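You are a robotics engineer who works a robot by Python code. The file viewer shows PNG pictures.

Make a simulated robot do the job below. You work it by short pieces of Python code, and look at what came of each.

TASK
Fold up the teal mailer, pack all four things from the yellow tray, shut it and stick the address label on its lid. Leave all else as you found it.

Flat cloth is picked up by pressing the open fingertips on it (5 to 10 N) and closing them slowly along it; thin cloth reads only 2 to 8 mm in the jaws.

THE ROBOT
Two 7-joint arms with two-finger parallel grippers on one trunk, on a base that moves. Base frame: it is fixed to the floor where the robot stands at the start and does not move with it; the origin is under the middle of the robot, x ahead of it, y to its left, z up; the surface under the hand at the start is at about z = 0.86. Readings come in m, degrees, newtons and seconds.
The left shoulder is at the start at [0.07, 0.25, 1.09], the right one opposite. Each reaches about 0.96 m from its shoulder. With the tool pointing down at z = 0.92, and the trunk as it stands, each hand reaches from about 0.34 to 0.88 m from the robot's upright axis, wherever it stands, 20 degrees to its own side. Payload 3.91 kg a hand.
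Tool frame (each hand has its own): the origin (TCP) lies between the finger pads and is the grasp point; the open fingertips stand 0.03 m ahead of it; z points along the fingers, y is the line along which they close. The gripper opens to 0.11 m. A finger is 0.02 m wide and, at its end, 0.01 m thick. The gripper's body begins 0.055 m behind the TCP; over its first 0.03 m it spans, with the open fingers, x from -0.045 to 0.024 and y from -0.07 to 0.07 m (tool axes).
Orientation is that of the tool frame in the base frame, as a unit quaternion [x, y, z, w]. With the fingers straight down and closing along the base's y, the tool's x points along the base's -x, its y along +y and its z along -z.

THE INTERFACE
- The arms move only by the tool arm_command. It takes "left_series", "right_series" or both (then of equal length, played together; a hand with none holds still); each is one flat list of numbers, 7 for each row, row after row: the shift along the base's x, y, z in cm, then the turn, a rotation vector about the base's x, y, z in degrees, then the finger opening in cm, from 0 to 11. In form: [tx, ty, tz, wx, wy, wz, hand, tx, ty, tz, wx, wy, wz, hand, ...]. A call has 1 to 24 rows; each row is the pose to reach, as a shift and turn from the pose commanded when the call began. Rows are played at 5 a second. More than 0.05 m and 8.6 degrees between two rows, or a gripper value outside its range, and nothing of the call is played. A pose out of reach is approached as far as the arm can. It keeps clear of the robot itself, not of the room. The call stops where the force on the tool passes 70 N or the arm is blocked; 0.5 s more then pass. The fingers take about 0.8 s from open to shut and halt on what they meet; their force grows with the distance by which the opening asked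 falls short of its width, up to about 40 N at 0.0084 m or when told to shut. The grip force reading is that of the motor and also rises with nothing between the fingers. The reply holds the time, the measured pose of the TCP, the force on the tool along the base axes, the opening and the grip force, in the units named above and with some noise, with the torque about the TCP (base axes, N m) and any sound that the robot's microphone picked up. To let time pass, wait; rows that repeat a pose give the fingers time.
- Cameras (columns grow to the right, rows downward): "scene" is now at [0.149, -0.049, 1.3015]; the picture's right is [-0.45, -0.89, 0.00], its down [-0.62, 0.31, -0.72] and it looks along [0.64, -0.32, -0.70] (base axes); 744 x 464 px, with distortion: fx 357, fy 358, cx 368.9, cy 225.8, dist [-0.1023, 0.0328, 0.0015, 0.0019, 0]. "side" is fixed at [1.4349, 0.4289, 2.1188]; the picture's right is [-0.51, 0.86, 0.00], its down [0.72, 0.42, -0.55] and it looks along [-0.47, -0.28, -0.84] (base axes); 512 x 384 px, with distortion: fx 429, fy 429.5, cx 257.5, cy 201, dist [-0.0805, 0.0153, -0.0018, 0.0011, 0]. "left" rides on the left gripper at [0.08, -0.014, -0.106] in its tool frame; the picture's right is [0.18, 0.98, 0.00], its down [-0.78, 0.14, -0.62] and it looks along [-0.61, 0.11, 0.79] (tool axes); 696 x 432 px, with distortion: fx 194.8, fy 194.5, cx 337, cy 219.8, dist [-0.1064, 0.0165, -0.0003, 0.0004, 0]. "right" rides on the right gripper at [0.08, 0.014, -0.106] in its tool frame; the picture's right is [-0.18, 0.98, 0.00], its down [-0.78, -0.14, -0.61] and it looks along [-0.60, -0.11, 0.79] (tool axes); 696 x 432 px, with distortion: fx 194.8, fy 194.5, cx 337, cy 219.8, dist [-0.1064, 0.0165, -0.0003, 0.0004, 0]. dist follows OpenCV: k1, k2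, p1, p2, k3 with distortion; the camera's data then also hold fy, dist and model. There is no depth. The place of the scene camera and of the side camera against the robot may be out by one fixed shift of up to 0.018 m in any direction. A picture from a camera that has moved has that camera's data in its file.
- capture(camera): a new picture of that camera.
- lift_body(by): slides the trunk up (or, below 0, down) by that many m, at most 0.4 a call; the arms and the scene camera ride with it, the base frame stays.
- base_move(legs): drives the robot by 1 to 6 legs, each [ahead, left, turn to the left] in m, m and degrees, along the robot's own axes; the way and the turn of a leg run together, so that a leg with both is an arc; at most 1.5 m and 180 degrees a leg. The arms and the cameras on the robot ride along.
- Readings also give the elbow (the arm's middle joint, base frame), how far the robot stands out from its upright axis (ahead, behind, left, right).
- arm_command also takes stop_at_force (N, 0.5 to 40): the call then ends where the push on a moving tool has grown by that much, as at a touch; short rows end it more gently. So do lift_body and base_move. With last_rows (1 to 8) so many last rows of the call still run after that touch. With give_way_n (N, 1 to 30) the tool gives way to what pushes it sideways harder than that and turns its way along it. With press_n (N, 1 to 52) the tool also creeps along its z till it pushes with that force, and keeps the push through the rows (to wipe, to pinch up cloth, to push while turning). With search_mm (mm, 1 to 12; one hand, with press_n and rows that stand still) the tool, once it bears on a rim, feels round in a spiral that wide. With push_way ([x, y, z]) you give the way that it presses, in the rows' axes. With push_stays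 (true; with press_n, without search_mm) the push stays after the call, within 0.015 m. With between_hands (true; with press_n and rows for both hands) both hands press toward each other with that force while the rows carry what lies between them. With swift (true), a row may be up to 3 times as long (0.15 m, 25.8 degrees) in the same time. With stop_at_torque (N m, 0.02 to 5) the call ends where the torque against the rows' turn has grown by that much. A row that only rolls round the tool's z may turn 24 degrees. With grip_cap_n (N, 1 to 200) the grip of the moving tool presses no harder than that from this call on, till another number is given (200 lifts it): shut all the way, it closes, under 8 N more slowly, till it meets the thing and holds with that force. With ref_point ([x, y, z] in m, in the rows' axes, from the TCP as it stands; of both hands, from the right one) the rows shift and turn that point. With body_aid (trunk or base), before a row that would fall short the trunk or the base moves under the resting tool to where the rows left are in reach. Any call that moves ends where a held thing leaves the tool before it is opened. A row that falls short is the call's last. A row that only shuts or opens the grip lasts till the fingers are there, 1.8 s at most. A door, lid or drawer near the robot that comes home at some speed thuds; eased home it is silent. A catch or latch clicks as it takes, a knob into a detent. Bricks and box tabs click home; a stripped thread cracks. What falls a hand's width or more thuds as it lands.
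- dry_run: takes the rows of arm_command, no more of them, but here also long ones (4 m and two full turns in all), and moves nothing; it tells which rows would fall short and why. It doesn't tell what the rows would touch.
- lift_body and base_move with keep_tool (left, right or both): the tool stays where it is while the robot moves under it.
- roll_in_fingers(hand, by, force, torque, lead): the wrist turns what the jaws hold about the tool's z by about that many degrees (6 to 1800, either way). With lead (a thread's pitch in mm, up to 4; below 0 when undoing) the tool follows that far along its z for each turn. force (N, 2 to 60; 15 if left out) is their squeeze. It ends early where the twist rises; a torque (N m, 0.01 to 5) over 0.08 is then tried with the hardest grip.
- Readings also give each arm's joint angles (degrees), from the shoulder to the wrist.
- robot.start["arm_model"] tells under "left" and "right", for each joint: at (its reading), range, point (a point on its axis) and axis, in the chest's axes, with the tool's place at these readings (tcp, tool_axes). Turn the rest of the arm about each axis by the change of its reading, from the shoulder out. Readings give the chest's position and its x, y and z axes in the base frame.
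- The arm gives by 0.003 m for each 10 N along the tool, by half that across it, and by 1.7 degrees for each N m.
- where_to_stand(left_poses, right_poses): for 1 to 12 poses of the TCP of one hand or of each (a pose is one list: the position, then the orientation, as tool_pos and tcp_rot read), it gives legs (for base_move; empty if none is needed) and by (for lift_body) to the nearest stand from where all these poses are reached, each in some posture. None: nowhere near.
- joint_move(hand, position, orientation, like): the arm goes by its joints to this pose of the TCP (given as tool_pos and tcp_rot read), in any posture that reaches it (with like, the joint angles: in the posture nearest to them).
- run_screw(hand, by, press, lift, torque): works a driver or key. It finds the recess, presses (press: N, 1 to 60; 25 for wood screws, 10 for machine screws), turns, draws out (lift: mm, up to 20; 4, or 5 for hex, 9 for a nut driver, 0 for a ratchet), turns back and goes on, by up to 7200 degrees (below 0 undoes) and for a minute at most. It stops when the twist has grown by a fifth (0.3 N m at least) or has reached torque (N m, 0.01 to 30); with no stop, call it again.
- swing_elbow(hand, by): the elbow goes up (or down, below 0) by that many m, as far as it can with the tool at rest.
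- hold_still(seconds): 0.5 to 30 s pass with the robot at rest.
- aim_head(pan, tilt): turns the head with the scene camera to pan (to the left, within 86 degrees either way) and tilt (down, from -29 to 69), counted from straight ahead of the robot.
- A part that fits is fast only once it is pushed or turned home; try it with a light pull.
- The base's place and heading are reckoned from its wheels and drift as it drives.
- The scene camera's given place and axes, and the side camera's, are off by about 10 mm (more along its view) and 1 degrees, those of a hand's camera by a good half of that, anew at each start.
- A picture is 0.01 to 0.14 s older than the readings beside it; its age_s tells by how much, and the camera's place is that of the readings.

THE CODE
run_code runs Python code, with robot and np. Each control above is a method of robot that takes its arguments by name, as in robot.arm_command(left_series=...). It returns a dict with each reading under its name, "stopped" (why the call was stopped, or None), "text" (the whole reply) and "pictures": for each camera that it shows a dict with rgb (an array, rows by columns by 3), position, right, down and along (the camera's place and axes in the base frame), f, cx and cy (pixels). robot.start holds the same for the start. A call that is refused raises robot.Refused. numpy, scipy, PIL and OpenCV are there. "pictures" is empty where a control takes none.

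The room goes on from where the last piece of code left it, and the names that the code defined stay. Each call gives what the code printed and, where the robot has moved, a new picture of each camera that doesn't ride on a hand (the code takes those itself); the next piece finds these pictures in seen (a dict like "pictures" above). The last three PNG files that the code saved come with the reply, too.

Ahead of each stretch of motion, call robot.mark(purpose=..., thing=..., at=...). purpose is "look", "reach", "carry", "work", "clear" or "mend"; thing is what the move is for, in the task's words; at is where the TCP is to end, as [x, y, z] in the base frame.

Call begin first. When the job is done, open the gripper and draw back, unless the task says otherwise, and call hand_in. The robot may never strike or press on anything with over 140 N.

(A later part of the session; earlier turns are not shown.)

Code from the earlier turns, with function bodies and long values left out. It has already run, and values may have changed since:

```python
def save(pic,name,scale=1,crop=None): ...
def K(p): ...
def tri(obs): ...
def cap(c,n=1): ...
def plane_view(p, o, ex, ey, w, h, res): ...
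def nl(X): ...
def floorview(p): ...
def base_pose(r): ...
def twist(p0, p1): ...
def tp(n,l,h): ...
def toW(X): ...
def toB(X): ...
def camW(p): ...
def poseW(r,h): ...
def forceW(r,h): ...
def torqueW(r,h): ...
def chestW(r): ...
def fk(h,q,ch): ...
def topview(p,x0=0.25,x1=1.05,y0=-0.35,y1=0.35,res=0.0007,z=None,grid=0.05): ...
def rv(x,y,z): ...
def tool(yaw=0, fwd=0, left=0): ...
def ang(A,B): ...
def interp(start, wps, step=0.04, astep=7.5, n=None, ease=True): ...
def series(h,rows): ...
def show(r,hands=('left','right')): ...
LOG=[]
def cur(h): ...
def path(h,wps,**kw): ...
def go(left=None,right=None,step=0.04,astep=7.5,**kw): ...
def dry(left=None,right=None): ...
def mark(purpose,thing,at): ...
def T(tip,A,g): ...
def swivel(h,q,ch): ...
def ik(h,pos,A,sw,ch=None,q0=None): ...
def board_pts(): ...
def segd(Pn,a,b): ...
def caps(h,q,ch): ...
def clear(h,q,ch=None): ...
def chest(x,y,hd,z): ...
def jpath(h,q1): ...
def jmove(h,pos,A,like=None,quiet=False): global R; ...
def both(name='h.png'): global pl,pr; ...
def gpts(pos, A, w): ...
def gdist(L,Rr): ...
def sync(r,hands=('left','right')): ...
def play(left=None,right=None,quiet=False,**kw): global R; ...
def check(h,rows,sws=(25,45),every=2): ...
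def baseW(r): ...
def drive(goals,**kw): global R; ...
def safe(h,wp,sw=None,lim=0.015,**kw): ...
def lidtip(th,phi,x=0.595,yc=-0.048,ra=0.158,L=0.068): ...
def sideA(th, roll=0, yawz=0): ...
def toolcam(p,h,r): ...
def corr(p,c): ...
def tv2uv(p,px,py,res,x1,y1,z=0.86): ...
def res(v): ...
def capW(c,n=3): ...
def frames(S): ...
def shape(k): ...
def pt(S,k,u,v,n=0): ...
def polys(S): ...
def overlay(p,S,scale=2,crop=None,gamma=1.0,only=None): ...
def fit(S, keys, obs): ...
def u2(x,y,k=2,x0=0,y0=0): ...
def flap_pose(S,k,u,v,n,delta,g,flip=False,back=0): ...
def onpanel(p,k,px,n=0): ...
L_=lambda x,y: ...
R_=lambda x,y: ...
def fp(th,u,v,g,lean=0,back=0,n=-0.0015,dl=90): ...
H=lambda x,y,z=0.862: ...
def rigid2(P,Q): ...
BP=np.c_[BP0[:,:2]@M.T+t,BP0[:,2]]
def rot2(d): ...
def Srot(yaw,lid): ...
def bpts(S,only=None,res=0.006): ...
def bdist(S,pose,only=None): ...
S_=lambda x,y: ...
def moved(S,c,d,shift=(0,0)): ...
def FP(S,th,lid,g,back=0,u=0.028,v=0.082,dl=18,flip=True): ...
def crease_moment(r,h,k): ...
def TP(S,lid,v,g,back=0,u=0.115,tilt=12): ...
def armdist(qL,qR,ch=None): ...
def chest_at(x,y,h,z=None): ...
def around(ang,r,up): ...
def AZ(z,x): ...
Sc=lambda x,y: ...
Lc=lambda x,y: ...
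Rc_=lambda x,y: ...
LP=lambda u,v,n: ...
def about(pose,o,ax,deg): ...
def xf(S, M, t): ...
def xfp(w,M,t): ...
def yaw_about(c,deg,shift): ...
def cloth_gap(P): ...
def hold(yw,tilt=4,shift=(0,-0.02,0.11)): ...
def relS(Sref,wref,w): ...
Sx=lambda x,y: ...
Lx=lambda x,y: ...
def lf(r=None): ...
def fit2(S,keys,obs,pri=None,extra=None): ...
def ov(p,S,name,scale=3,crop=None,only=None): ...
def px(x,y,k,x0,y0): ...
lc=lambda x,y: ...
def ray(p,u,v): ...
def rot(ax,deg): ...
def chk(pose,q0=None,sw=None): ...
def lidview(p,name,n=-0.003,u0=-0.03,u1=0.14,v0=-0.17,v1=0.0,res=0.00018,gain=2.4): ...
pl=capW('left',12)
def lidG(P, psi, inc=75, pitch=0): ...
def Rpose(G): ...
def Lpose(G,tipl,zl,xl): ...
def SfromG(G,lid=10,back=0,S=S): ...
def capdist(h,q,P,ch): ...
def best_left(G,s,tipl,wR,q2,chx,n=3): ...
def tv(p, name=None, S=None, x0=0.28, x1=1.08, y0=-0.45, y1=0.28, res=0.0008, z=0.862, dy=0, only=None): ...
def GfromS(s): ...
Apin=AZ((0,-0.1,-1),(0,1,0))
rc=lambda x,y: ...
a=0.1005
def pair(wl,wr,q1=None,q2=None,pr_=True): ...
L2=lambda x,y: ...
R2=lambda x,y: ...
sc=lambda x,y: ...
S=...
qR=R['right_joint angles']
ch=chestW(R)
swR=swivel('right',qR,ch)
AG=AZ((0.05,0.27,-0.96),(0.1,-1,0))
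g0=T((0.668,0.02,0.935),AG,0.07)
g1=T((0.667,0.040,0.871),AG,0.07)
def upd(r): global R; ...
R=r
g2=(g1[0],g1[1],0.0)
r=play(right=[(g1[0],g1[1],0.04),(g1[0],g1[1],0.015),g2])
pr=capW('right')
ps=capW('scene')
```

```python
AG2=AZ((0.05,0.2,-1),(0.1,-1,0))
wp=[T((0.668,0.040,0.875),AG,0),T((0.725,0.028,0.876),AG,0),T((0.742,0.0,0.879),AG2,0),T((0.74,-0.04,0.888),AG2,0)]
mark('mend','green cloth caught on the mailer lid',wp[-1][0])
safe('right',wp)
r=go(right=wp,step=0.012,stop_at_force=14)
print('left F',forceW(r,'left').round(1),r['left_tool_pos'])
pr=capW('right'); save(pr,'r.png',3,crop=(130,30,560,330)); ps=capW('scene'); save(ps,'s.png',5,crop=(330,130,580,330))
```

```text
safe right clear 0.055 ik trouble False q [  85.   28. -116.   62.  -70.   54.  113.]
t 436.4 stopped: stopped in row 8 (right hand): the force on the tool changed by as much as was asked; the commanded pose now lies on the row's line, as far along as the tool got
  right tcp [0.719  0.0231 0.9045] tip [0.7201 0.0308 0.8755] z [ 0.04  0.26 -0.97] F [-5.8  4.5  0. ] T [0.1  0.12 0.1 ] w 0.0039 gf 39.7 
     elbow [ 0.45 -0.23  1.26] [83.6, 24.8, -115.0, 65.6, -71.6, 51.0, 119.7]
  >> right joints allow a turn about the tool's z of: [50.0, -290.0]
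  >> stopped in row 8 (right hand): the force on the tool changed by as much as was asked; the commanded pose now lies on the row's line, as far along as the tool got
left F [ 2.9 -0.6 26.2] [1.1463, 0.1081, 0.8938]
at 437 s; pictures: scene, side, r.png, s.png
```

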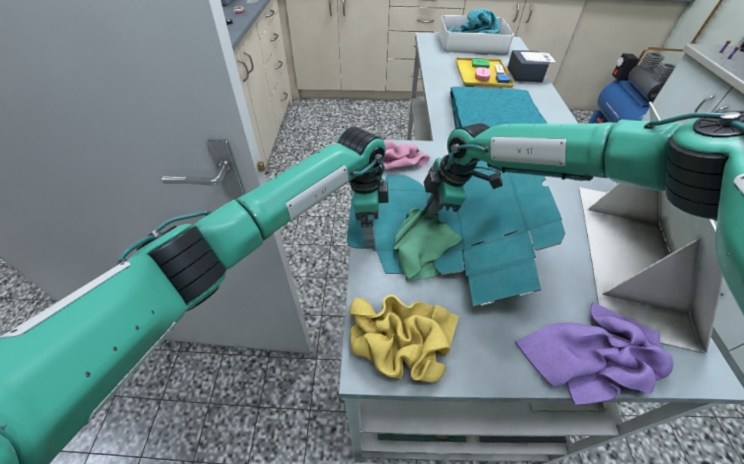

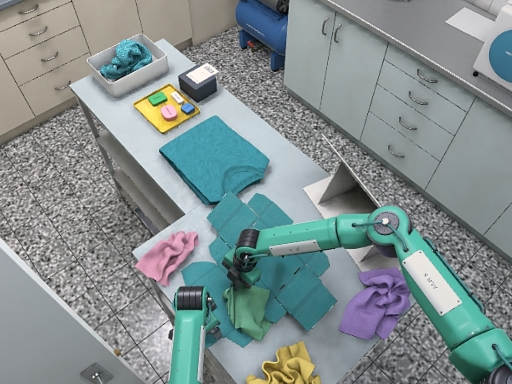

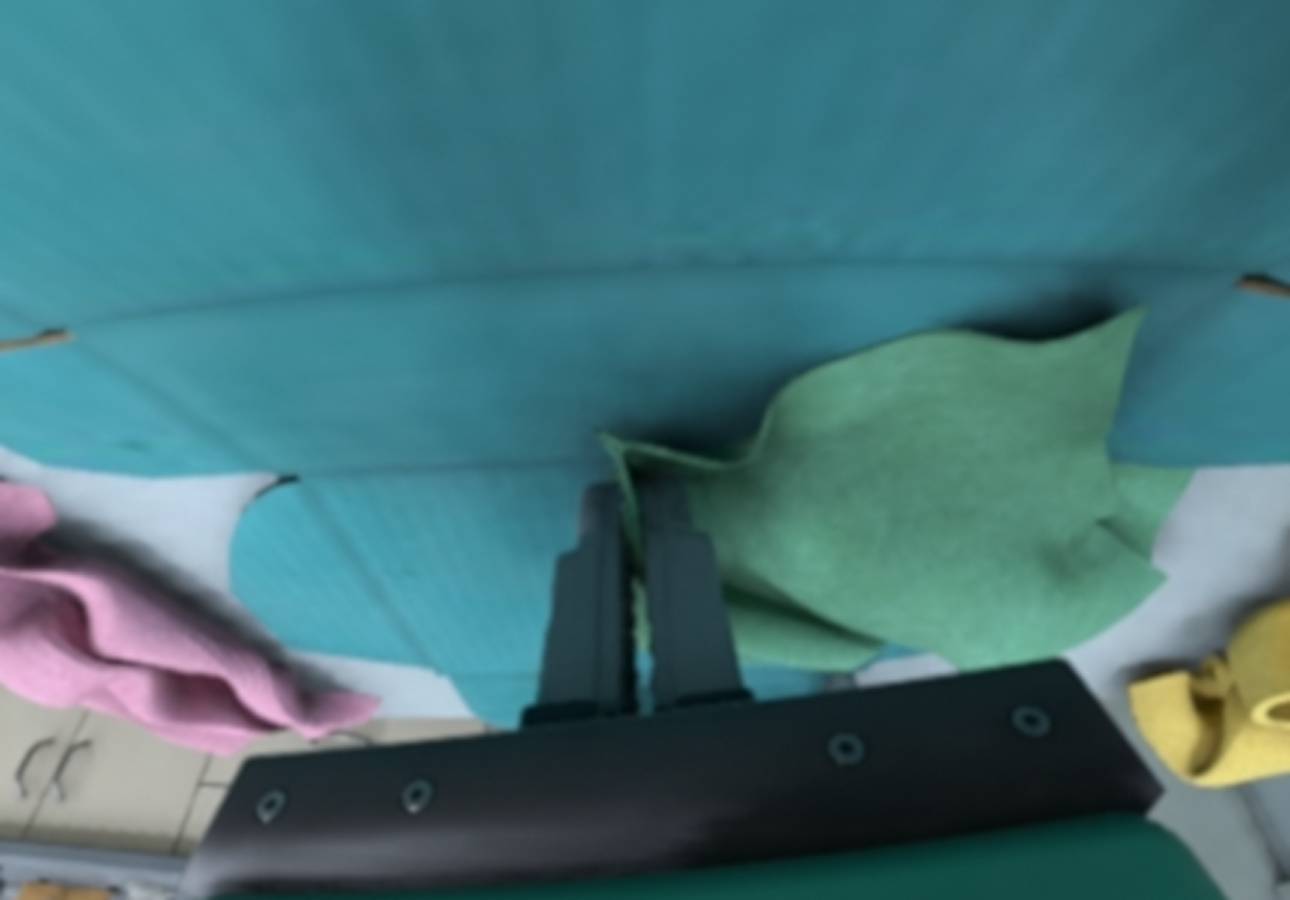

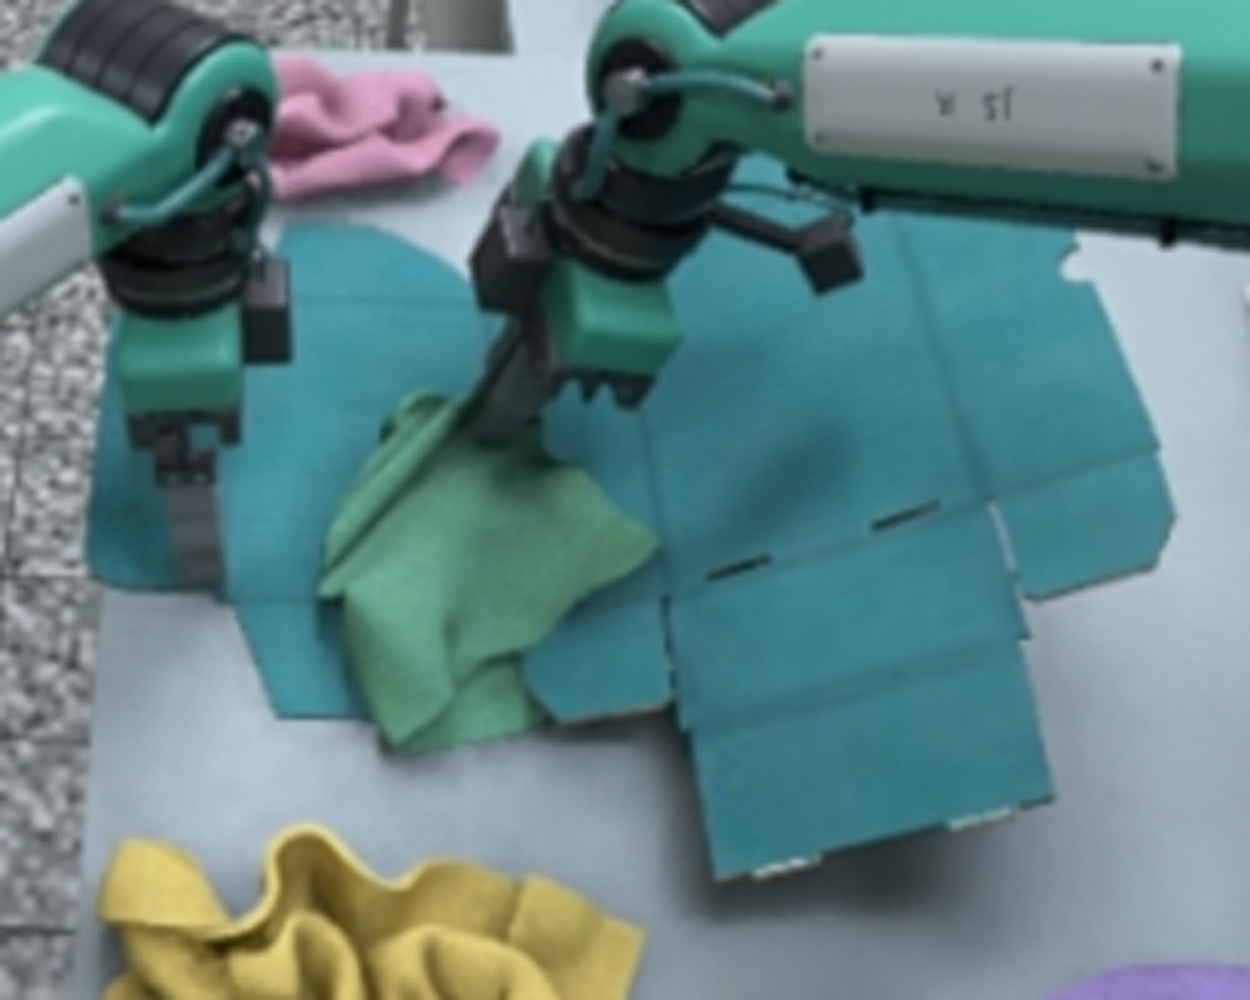

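```python
def FQ(S,th,lid,g,back=0,u=0.028,v=0.084,dl=25):
    s=dict(S); s.update(dustN=th,lid=lid)
    o=pt(s,'dustN',0,0,0); e1=pt(s,'dustN',1,0,0)-o; e2=pt(s,'dustN',0,1,0)-o
    z=-np.cos(np.radians(dl))*e2-np.sin(np.radians(dl))*e1
    A=AZ(z,-e1)
    return T(pt(s,'dustN',u,v,-0.0015)-back*z,A,g)
Sf=dict(S); Sf.update(x=0.715,y=-0.111,z=0.861,yaw=-0.8,roll=0,pitch=0,back=0,front=0,lid=42,dustN=-22)
AP=AZ((0.05,0.42,-0.9),(0.1,-1,0)); wRp=T((0.668,-0.008,0.863),AP,0.003)
qL=R['left_joint angles']; qR=R['right_joint angles']; ch=chestW(R); swL=swivel('left',qL,ch); swR=swivel('right',qR,ch); print(swL,swR)
for th,lid,bk in ((-22,42,0.05),(-22,42,0),(-40,60,0),(-80,72,0),(-125,75,0),(-92,72,0)):
    w=FQ(Sf,th,lid,0.003,bk); s=dict(Sf); s.update(dustN=th,lid=lid)
    print(th,lid,w[0].round(3),w[1][:,2].round(2),w[1][:,0].round(2),'zmin',gpts(*w)[:,2].min().round(3),'tuck',bdist(s,w,only=['tuck','lid'])[0],'R-lid',bdist(s,wRp,only=['tuck','lid'])[0],'flapz',bpts(s,only=['dustN'])[:,2].min().round(3),end=' ')
    pair(w,wRp)
```

```text
-38.4944305749638 21.263463650948303
-22 42 [0.562 0.158 0.947] [ 0.38 -0.78 -0.49] [0.84 0.08 0.54] zmin 0.902 tuck 0.04 R-lid 0.022 flapz 0.862 [  32.   29.  -55.  102. -121.   38.   33.] 0.0 [  82.   37. -115.   77.  -66.   42.  111.] 0.0 arm 0.193 g 0.136 door 0.2 board 0.049
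-22 42 [0.581 0.119 0.923] [ 0.38 -0.78 -0.49] [0.84 0.08 0.54] zmin 0.878 tuck 0.018 R-lid 0.022 flapz 0.862 [  35.   24.  -60.   95. -122.   34.   33.] 0.0 [  82.   37. -115.   77.  -66.   42.  111.] 0.0 arm 0.146 g 0.099 door 0.215 board 0.049
-40 60 [0.588 0.105 0.944] [ 0.31 -0.69 -0.65] [ 0.69 -0.3   0.66] zmin 0.91 tuck 0.018 R-lid 0.022 flapz 0.863 [  41.   20.  -61.   95. -126.   49.   19.] 0.0 [  82.   37. -115.   77.  -66.   42.  111.] 0.0 arm 0.13 g 0.08 door 0.218 board 0.049
-80 72 [0.612 0.098 0.954] [ 0.06 -0.68 -0.73] [ 0.15 -0.72  0.68] zmin 0.924 tuck 0.018 R-lid 0.022 flapz 0.863 [  48.   15.  -60.   82. -107.   63.  -34.] 0.0 [  82.   37. -115.   77.  -66.   42.  111.] 0.0 arm 0.133 g 0.077 door 0.173 board 0.049
-125 75 [0.642 0.085 0.96 ] [-0.25 -0.57 -0.79] [-0.53 -0.6   0.6 ] zmin 0.927 tuck 0.002 R-lid 0.022 flapz 0.863 [  63.  -13.   42.    2. -164.   84.  172.] 13.285 [  82.   37. -115.   77.  -66.   42.  111.] 0.0 arm 0.107 g 0.057 door 0.1 board 0.049
-92 72 [0.621 0.098 0.954] [-0.02 -0.68 -0.73] [-0.04 -0.73  0.68] zmin 0.925 tuck 0.018 R-lid 0.022 flapz 0.863 [  51.  -15.   84.    2. -164.   63.  172.] 19.598 [  82.   37. -115.   77.  -66.   42.  111.] 0.0 arm 0.139 g 0.076 door 0.149 board 0.049
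at 437 s; pictures: none, as the robot has not moved
```

```python
wpre=FQ(Sf,-22,42,0.035,0.06)
wl=[T((0.69,0.160,0.89),Apin,0.10),T((0.69,0.148,0.925),Apin,0.10),T((0.685,0.125,0.965),Apin,0.09),T((0.66,0.115,1.02),AZ((0.1,-0.25,-1),(0.4,1,0)),0.06),T((0.56,0.13,1.01),AZ((0.3,-0.6,-0.75),(1,0.4,0.3)),0.04),wpre]
wr=[T((0.695,0.02,0.878),AG,0),T((0.668,-0.008,0.876),AP,0)]
for x in wl: assert pair(x,wr[-1],pr_=False)[0]>0.03
safe('right',wr)
mark('mend','green cloth clamped in the dust flap crease',wpre[0])
r=go(right=wr,step=0.02,quiet=True)
r=go(left=wl,step=0.025,quiet=True)
w=T((0.668,-0.008,0.865),AP,0)
r=play(right=[w,w,w],press_n=10,push_way=[0,0,-1],push_stays=True)
both('a.png'); ps=capW('scene'); save(ps,'s.png',5,crop=(330,130,580,330))
```

```text
safe right clear 0.023 ik trouble False q [  83.   37. -116.   78.  -66.   42.  112.]
t 444.3 stopped: None
  right tcp [ 0.6679 -0.0191  0.8989] tip [ 0.6699 -0.0069  0.8716] z [ 0.07  0.41 -0.91] F [-1.6  1.   9.4] T [0.03 0.04 0.02] w 0.0039 gf 40.1 
     elbow [ 0.41 -0.31  1.25] [81.5, 37.8, -112.9, 79.3, -71.3, 42.6, 115.8]
  >> right joints allow a turn about the tool's z of: [60.0, -290.0]
at 444 s; pictures: scene, side, a.png, s.png
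```

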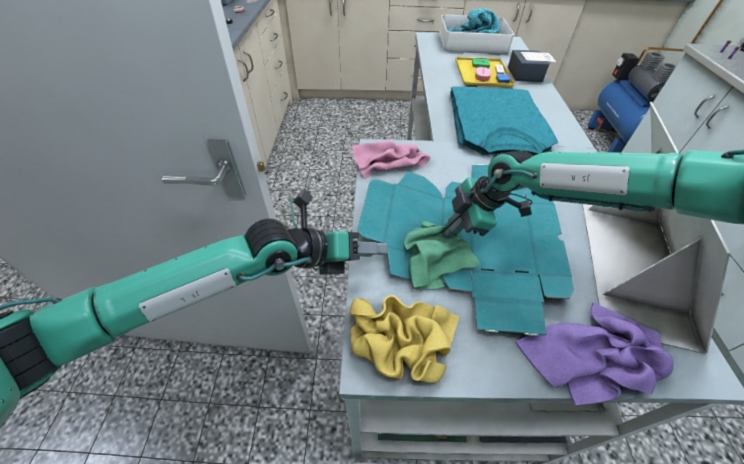

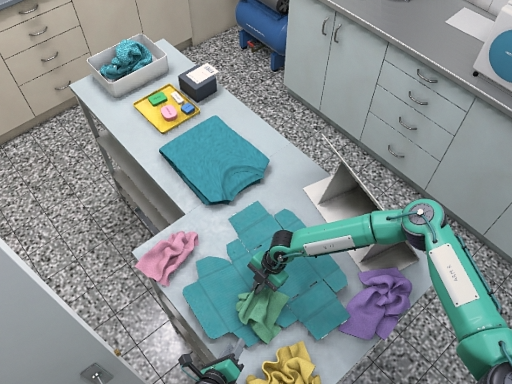

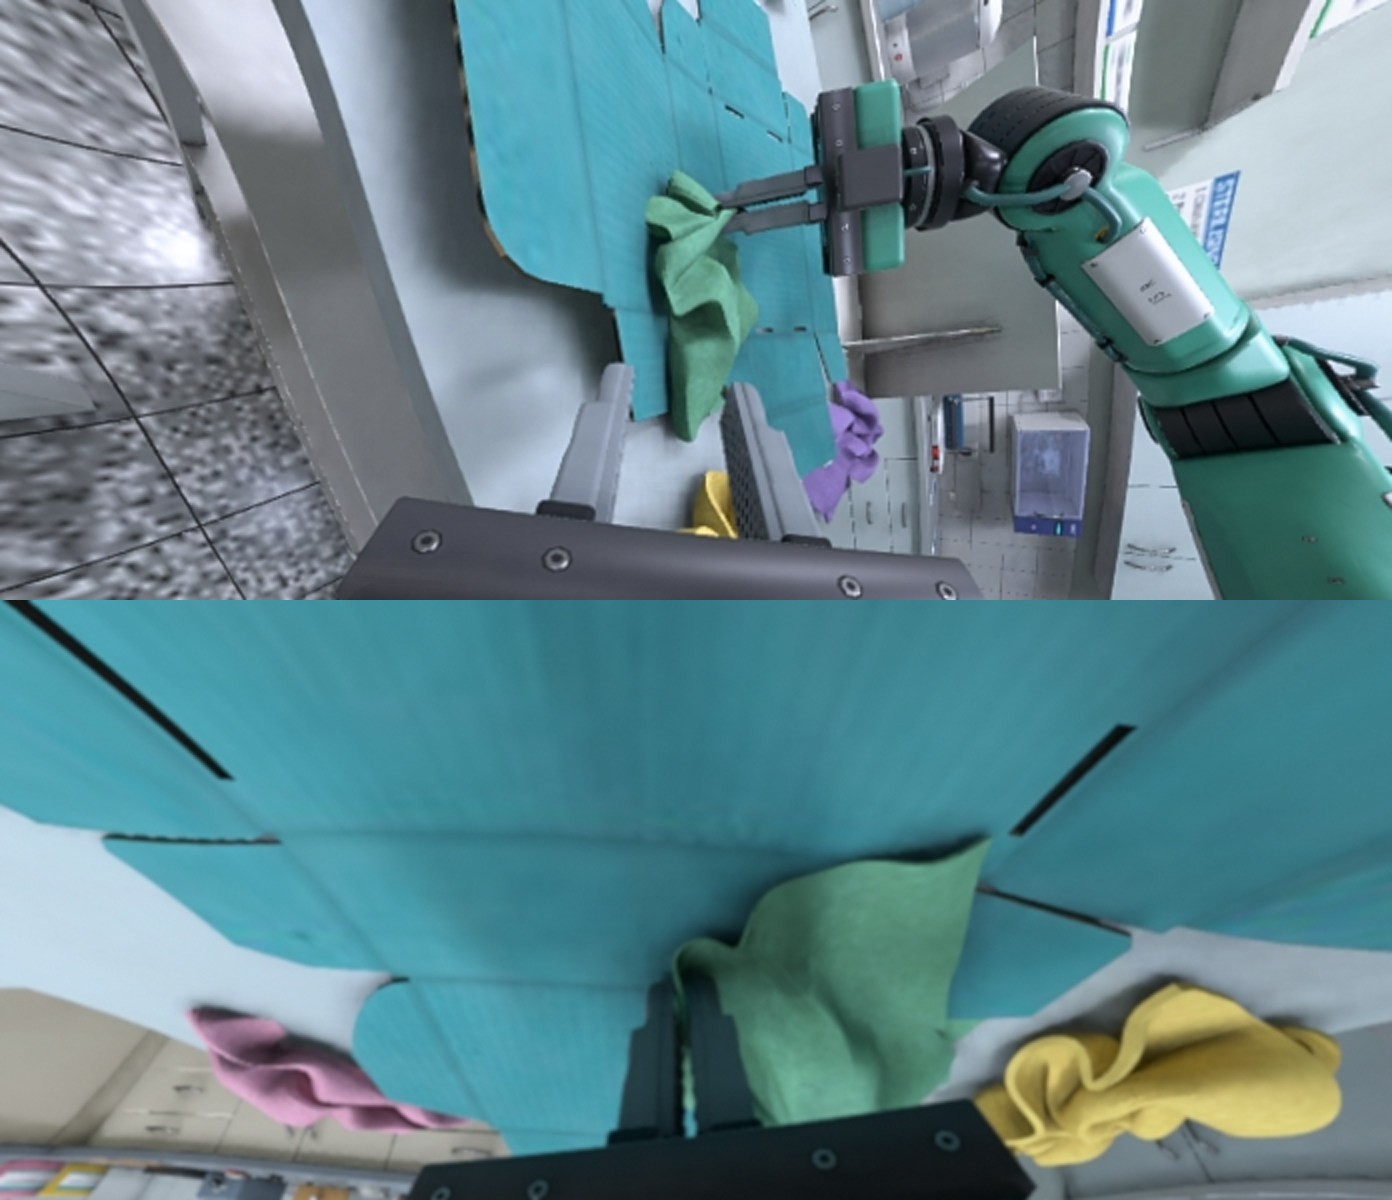

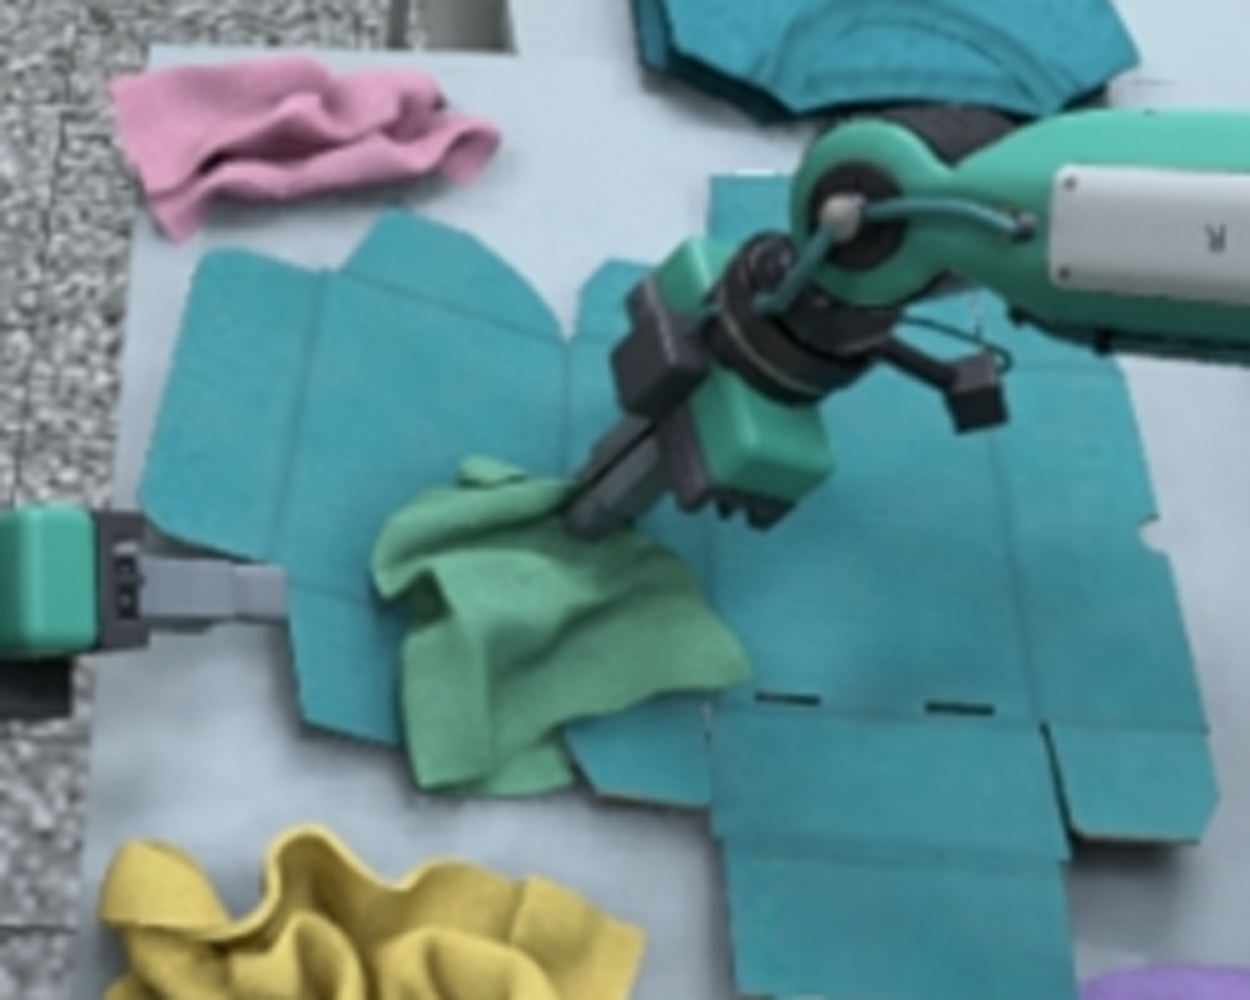

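```python
save(pl,'l.png',6,crop=(220,60,440,260))
obs=[(ps,'base',(-a,0.035,0),sc(787,697),1),(ps,'base',(-a,-0.035,0),sc(959,709),1),(ps,'front',(0.067,-0.1045,0),sc(1207,735),1),(ps,'back',(0.067,0.1045,0),sc(570,342),1),(ps,'front',(0.067,0.1045,0),sc(1122,373),1),
(ps,'lid',(0.128,0.1,0),sc(327,270),1),(pl,'lid',(0.128,-0.1,0),L2(604,305),1),(pl,'lid',(0.128,0.1,0),L2(570,8),0.0),(pl,'base',(-a,-0.035,0),L2(800,329),1),(pl,'base',(a,0.035,0),L2(733,110),1),(pl,'base',(a,-0.035,0),L2(774,135),1),
(pr,'base',(0.1065,0.0675,0),R2(278,841),1),(pr,'base',(-0.1065,0.0675,0),R2(978,888),1),(pr,'back',(0.067,0.1045,0),R2(408,980),1),
(pl,'dustN',(0.057,0.103,0),L2(636,419),1),(ps,'dustN',(0.057,0.103,0),sc(301,720),1)]
S=dict(Sf); S.update(lid=22,dustN=-10)
S=fit2(S,['x','y','z','yaw','roll','pitch','lid','back','dustN'],obs)
print(LP(0,-0.1,0).round(4),LP(0,0.1,0).round(4),LP(0.128,-0.1,0).round(4),pt(S,'dustN',0.057,0.103,0).round(4),pt(S,'dustN',0.028,0.084,0).round(4))
ov(pl,S,'o.png',5,(200,0,460,260))
```

```text
{'x': 0.6752, 'y': -0.1339, 'z': 0.8706, 'yaw': -7.6038, 'roll': -7.102, 'pitch': 0.4177, 'lid': 14.5682, 'back': 7.4376, 'dustN': -9.6441}
res [-1.8 -0.4 -2.1 -0.6 -1.8 -0.9 -1.9 -1.5 -1.3 -0.4 -1.5 -1.8  0.9  3.
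 -0.  -0.   0.3 -0.7  0.   0.  -0.1  0.   0.1 -0.8  0.3  1.  -5.8 -3.2
 -0.2  4.6 -1.8 -0.4]
[0.5938 0.0122 0.8634] [ 0.7921 -0.0144  0.862 ] [0.6105 0.1347 0.8963] [0.5518 0.1207 0.8811] [0.5775 0.0975 0.8807]
at 444 s; pictures: l.png, o.png
```

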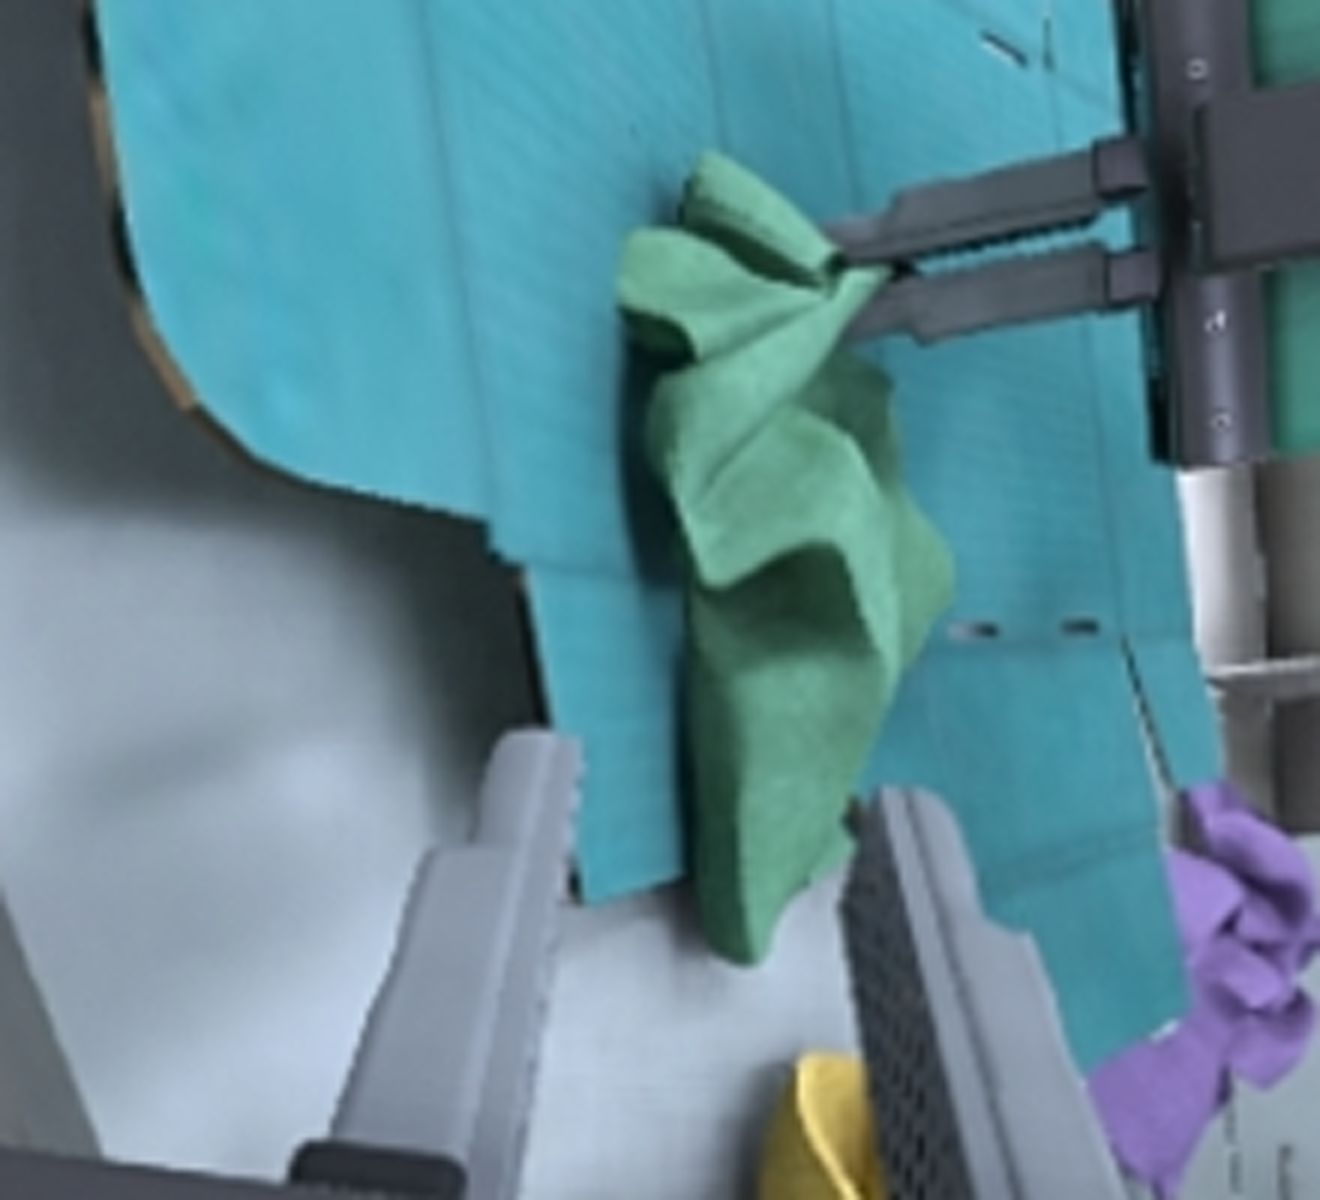

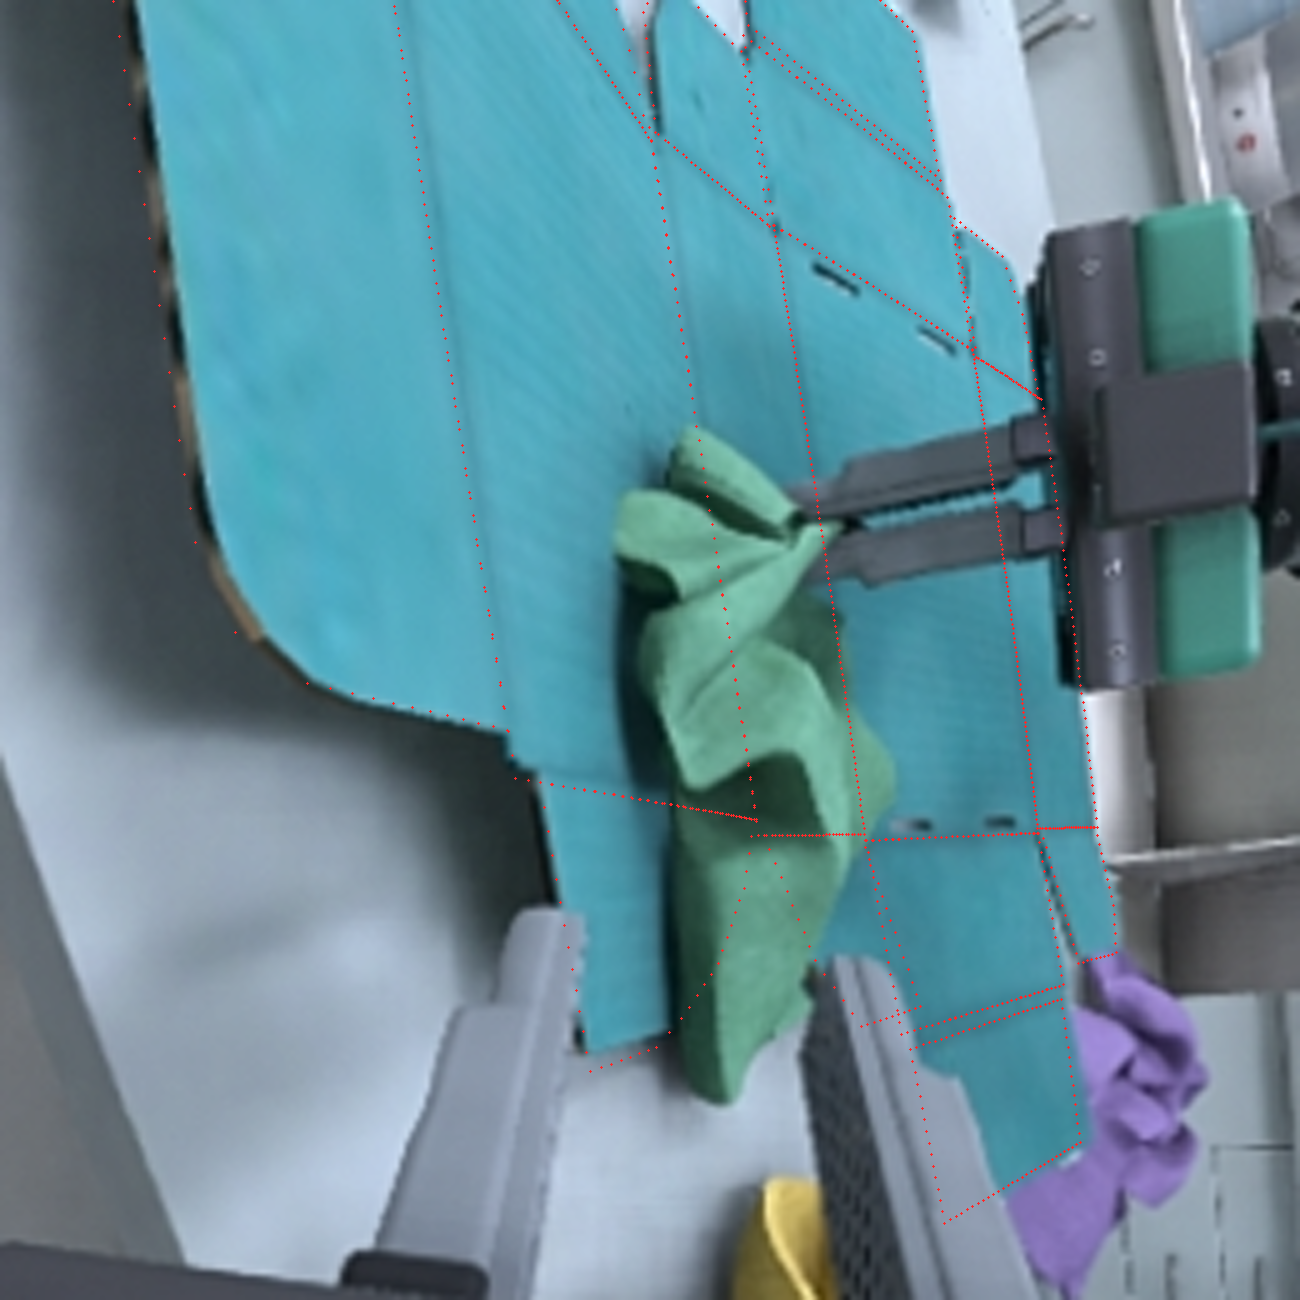

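```python
S.update(x=S['x']+0.001,y=S['y']-0.001)
wq=FQ(S,-10,33,0.0,v=0.089); Aq=wq[1]; nup=Aq[:,1]*np.sign(Aq[2,1]); print(Aq.round(2),wq[0]+0.03*Aq[:,2])
def low(P,g): return T(np.array(P)+nup*g/2,Aq,g)
sc_=[low((0.565,0.152,0.887),0.05),low((0.572,0.135,0.8765),0.05),low((0.582,0.110,0.8765),0.045),low((0.582,0.096,0.890),0.026),FQ(S,-10,33,0.010,v=0.089)]
wR=cur('right'); wR=(wR[0],wR[1],0.004)
qL=R['left_joint angles']; qR=R['right_joint angles']; ch=chestW(R); swL=swivel('left',qL,ch); swR=swivel('right',qR,ch)
def seq(wls,wr,S_=None):
    q=qL
    for w in wls:
        q,e=ik('left',w[0],w[1],swL,ch,q); q2,_=ik('right',wr[0],wr[1],swR,ch,qR); P=gpts(*w)
        print((w[0]+0.03*w[1][:,2]).round(3),np.round(q),round(e,3),'zmin',P[:,2].min().round(4),'arm',armdist(q,q2),'g',gdist(w,wr),'door',clear('left',q)[1],'cloth',cloth_gap(P[P[:,2]<0.91]) if (P[:,2]<0.91).any() else None)
seq(sc_,wR)
fold=[FQ(S,th,lid,0,v=0.089) for th,lid in ((-15,48),(-35,62),(-65,70),(-95,72),(-116,72))]
seq(fold,wR)
```

```text
[[ 0.92 -0.24  0.3 ]
 [ 0.15 -0.51 -0.85]
 [ 0.36  0.82 -0.44]] [0.5784 0.0919 0.9072]
[0.559 0.139 0.908] [  39.   34.  -68.   99. -101.   26.   32.] 0.0 zmin 0.8699 arm 0.201 g 0.131 door 0.184 cloth {'purple': 0.245, 'yellow': 0.0, 'pink': 0.291, 'shirt': 0.453}
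[0.566 0.122 0.897] [  40.   31.  -71.   95. -101.   24.   32.] 0.0 zmin 0.8594 arm 0.183 g 0.115 door 0.193 cloth {'purple': 0.229, 'yellow': 0.0, 'pink': 0.284, 'shirt': 0.439}
[0.577 0.098 0.895] [  42.   28.  -73.   92. -102.   23.   34.] 0.0 zmin 0.8587 arm 0.157 g 0.092 door 0.206 cloth {'purple': 0.183, 'yellow': 0.0, 'pink': 0.274, 'shirt': 0.42}
[0.579 0.089 0.901] [  43.   27.  -74.   92. -104.   23.   36.] 0.0 zmin 0.8643 arm 0.147 g 0.088 door 0.209 cloth {'purple': 0.18, 'yellow': 0.0, 'pink': 0.274, 'shirt': 0.414}
[0.578 0.092 0.907] [  43.   28.  -73.   93. -105.   24.   37.] 0.0 zmin 0.8708 arm 0.15 g 0.095 door 0.208 cloth {'purple': 0.187, 'yellow': 0.0, 'pink': 0.276, 'shirt': 0.415}
[0.578 0.08  0.924] [  49.   25.  -75.   97. -124.   38.   51.] 0.0 zmin 0.9089 arm 0.129 g 0.078 door 0.225 cloth {'purple': 0.192, 'yellow': 0.017, 'pink': 0.297, 'shirt': 0.429}
[0.581 0.07  0.934] [  52.   22.  -75.   96. -121.   46.   27.] 0.0 zmin 0.9215 arm 0.122 g 0.065 door 0.22 cloth None
[0.592 0.066 0.939] [  55.   19.  -73.   87. -103.   52.  -16.] 0.0 zmin 0.9288 arm 0.124 g 0.063 door 0.187 cloth None
[0.606 0.064 0.94 ] [ 59.  14. -72.  74. -87.  63. -58.] 0.0 zmin 0.932 arm 0.1 g 0.058 door 0.154 cloth None
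[0.616 0.059 0.941] [ 62.   8. -72.  62. -81.  73. -84.] 0.0 zmin 0.9315 arm 0.073 g 0.049 door 0.146 cloth None
at 444 s; pictures: none, as the robot has not moved
```

```python
DL=17
wq=FQ(S,-3,34,0.0,v=0.089,dl=DL); Aq=wq[1]; nup=Aq[:,1]*np.sign(Aq[2,1]); print(Aq.round(2),wq[0]+0.03*Aq[:,2])
sc_=[low((0.573,0.155,0.890),0.05),low((0.577,0.137,0.8765),0.05),low((0.581,0.110,0.8765),0.045),low((0.580,0.097,0.892),0.026),FQ(S,-3,34,0.010,v=0.089,dl=DL)]
for w in sc_:
    P=gpts(*w); Pb=P[((P-w[0])@w[1][:,2])<-0.054]; Pt=Pb[Pb[:,1]<0.205]
    print(Pt[:,2].min().round(3) if len(Pt) else None, Pb[Pb[:,2]<0.905][:,0].min().round(3) if (Pb[:,2]<0.905).any() else None)
seq(sc_[1:3],wR)
mark('mend','dust flap of the teal mailer',sc_[-1][0])
r=go(left=sc_,step=0.012,astep=6)
w=sc_[-1]; r=play(left=[(w[0],w[1],0.0)])
print(forceW(r,'right').round(1))
pl=capW('left'); save(pl,'l.png',5,crop=(200,20,460,270)); ps=capW('scene'); save(ps,'s.png',5,crop=(330,130,620,370))
```

```text
[[ 0.98 -0.12  0.18]
 [ 0.08 -0.55 -0.83]
 [ 0.2   0.82 -0.53]] [0.5775 0.0893 0.9114]
0.955 0.514
0.917 0.517
0.873 0.521
0.881 0.522
0.89 0.523
[0.574 0.123 0.897] [ 44.  29. -70.  92. -93.  35.  33.] 0.0 zmin 0.8611 arm 0.172 g 0.112 door 0.173 cloth {'purple': 0.233, 'yellow': 0.0, 'pink': 0.28, 'shirt': 0.435}
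[0.578 0.098 0.895] [ 45.  26. -72.  89. -95.  34.  35.] 0.0 zmin 0.8611 arm 0.146 g 0.089 door 0.184 cloth {'purple': 0.208, 'yellow': 0.001, 'pink': 0.273, 'shirt': 0.42}
t 447.1 stopped: None
  left tcp [0.5727 0.1133 0.9269] tip [0.5781 0.0884 0.9111] z [ 0.18 -0.83 -0.53] F [ 0.5  0.4 -1. ] T [-0.01  0.05  0.03] w 0.0105 gf 0.6 
     elbow [0.32 0.57 1.06] [45.3, 26.2, -70.4, 91.5, -97.9, 35.6, 38.0]
  >> left joints allow a turn about the tool's z of: [210.0, -140.0]
t 447.7 stopped: None
  left tcp [0.5725 0.1136 0.9272] tip [0.5778 0.0885 0.9115] z [ 0.18 -0.83 -0.52] F [ 0.6 -0.2  1.9] T [-0.31  0.01 -0.05] w 0.0019 gf 39.8 
     elbow [0.32 0.57 1.05] [45.1, 26.2, -70.2, 91.5, -97.3, 35.4, 37.3]
  >> left joints allow a turn about the tool's z of: [210.0, -140.0]
[ 0.2 -0.7 10.1]
at 448 s; pictures: scene, side, l.png, s.png
```

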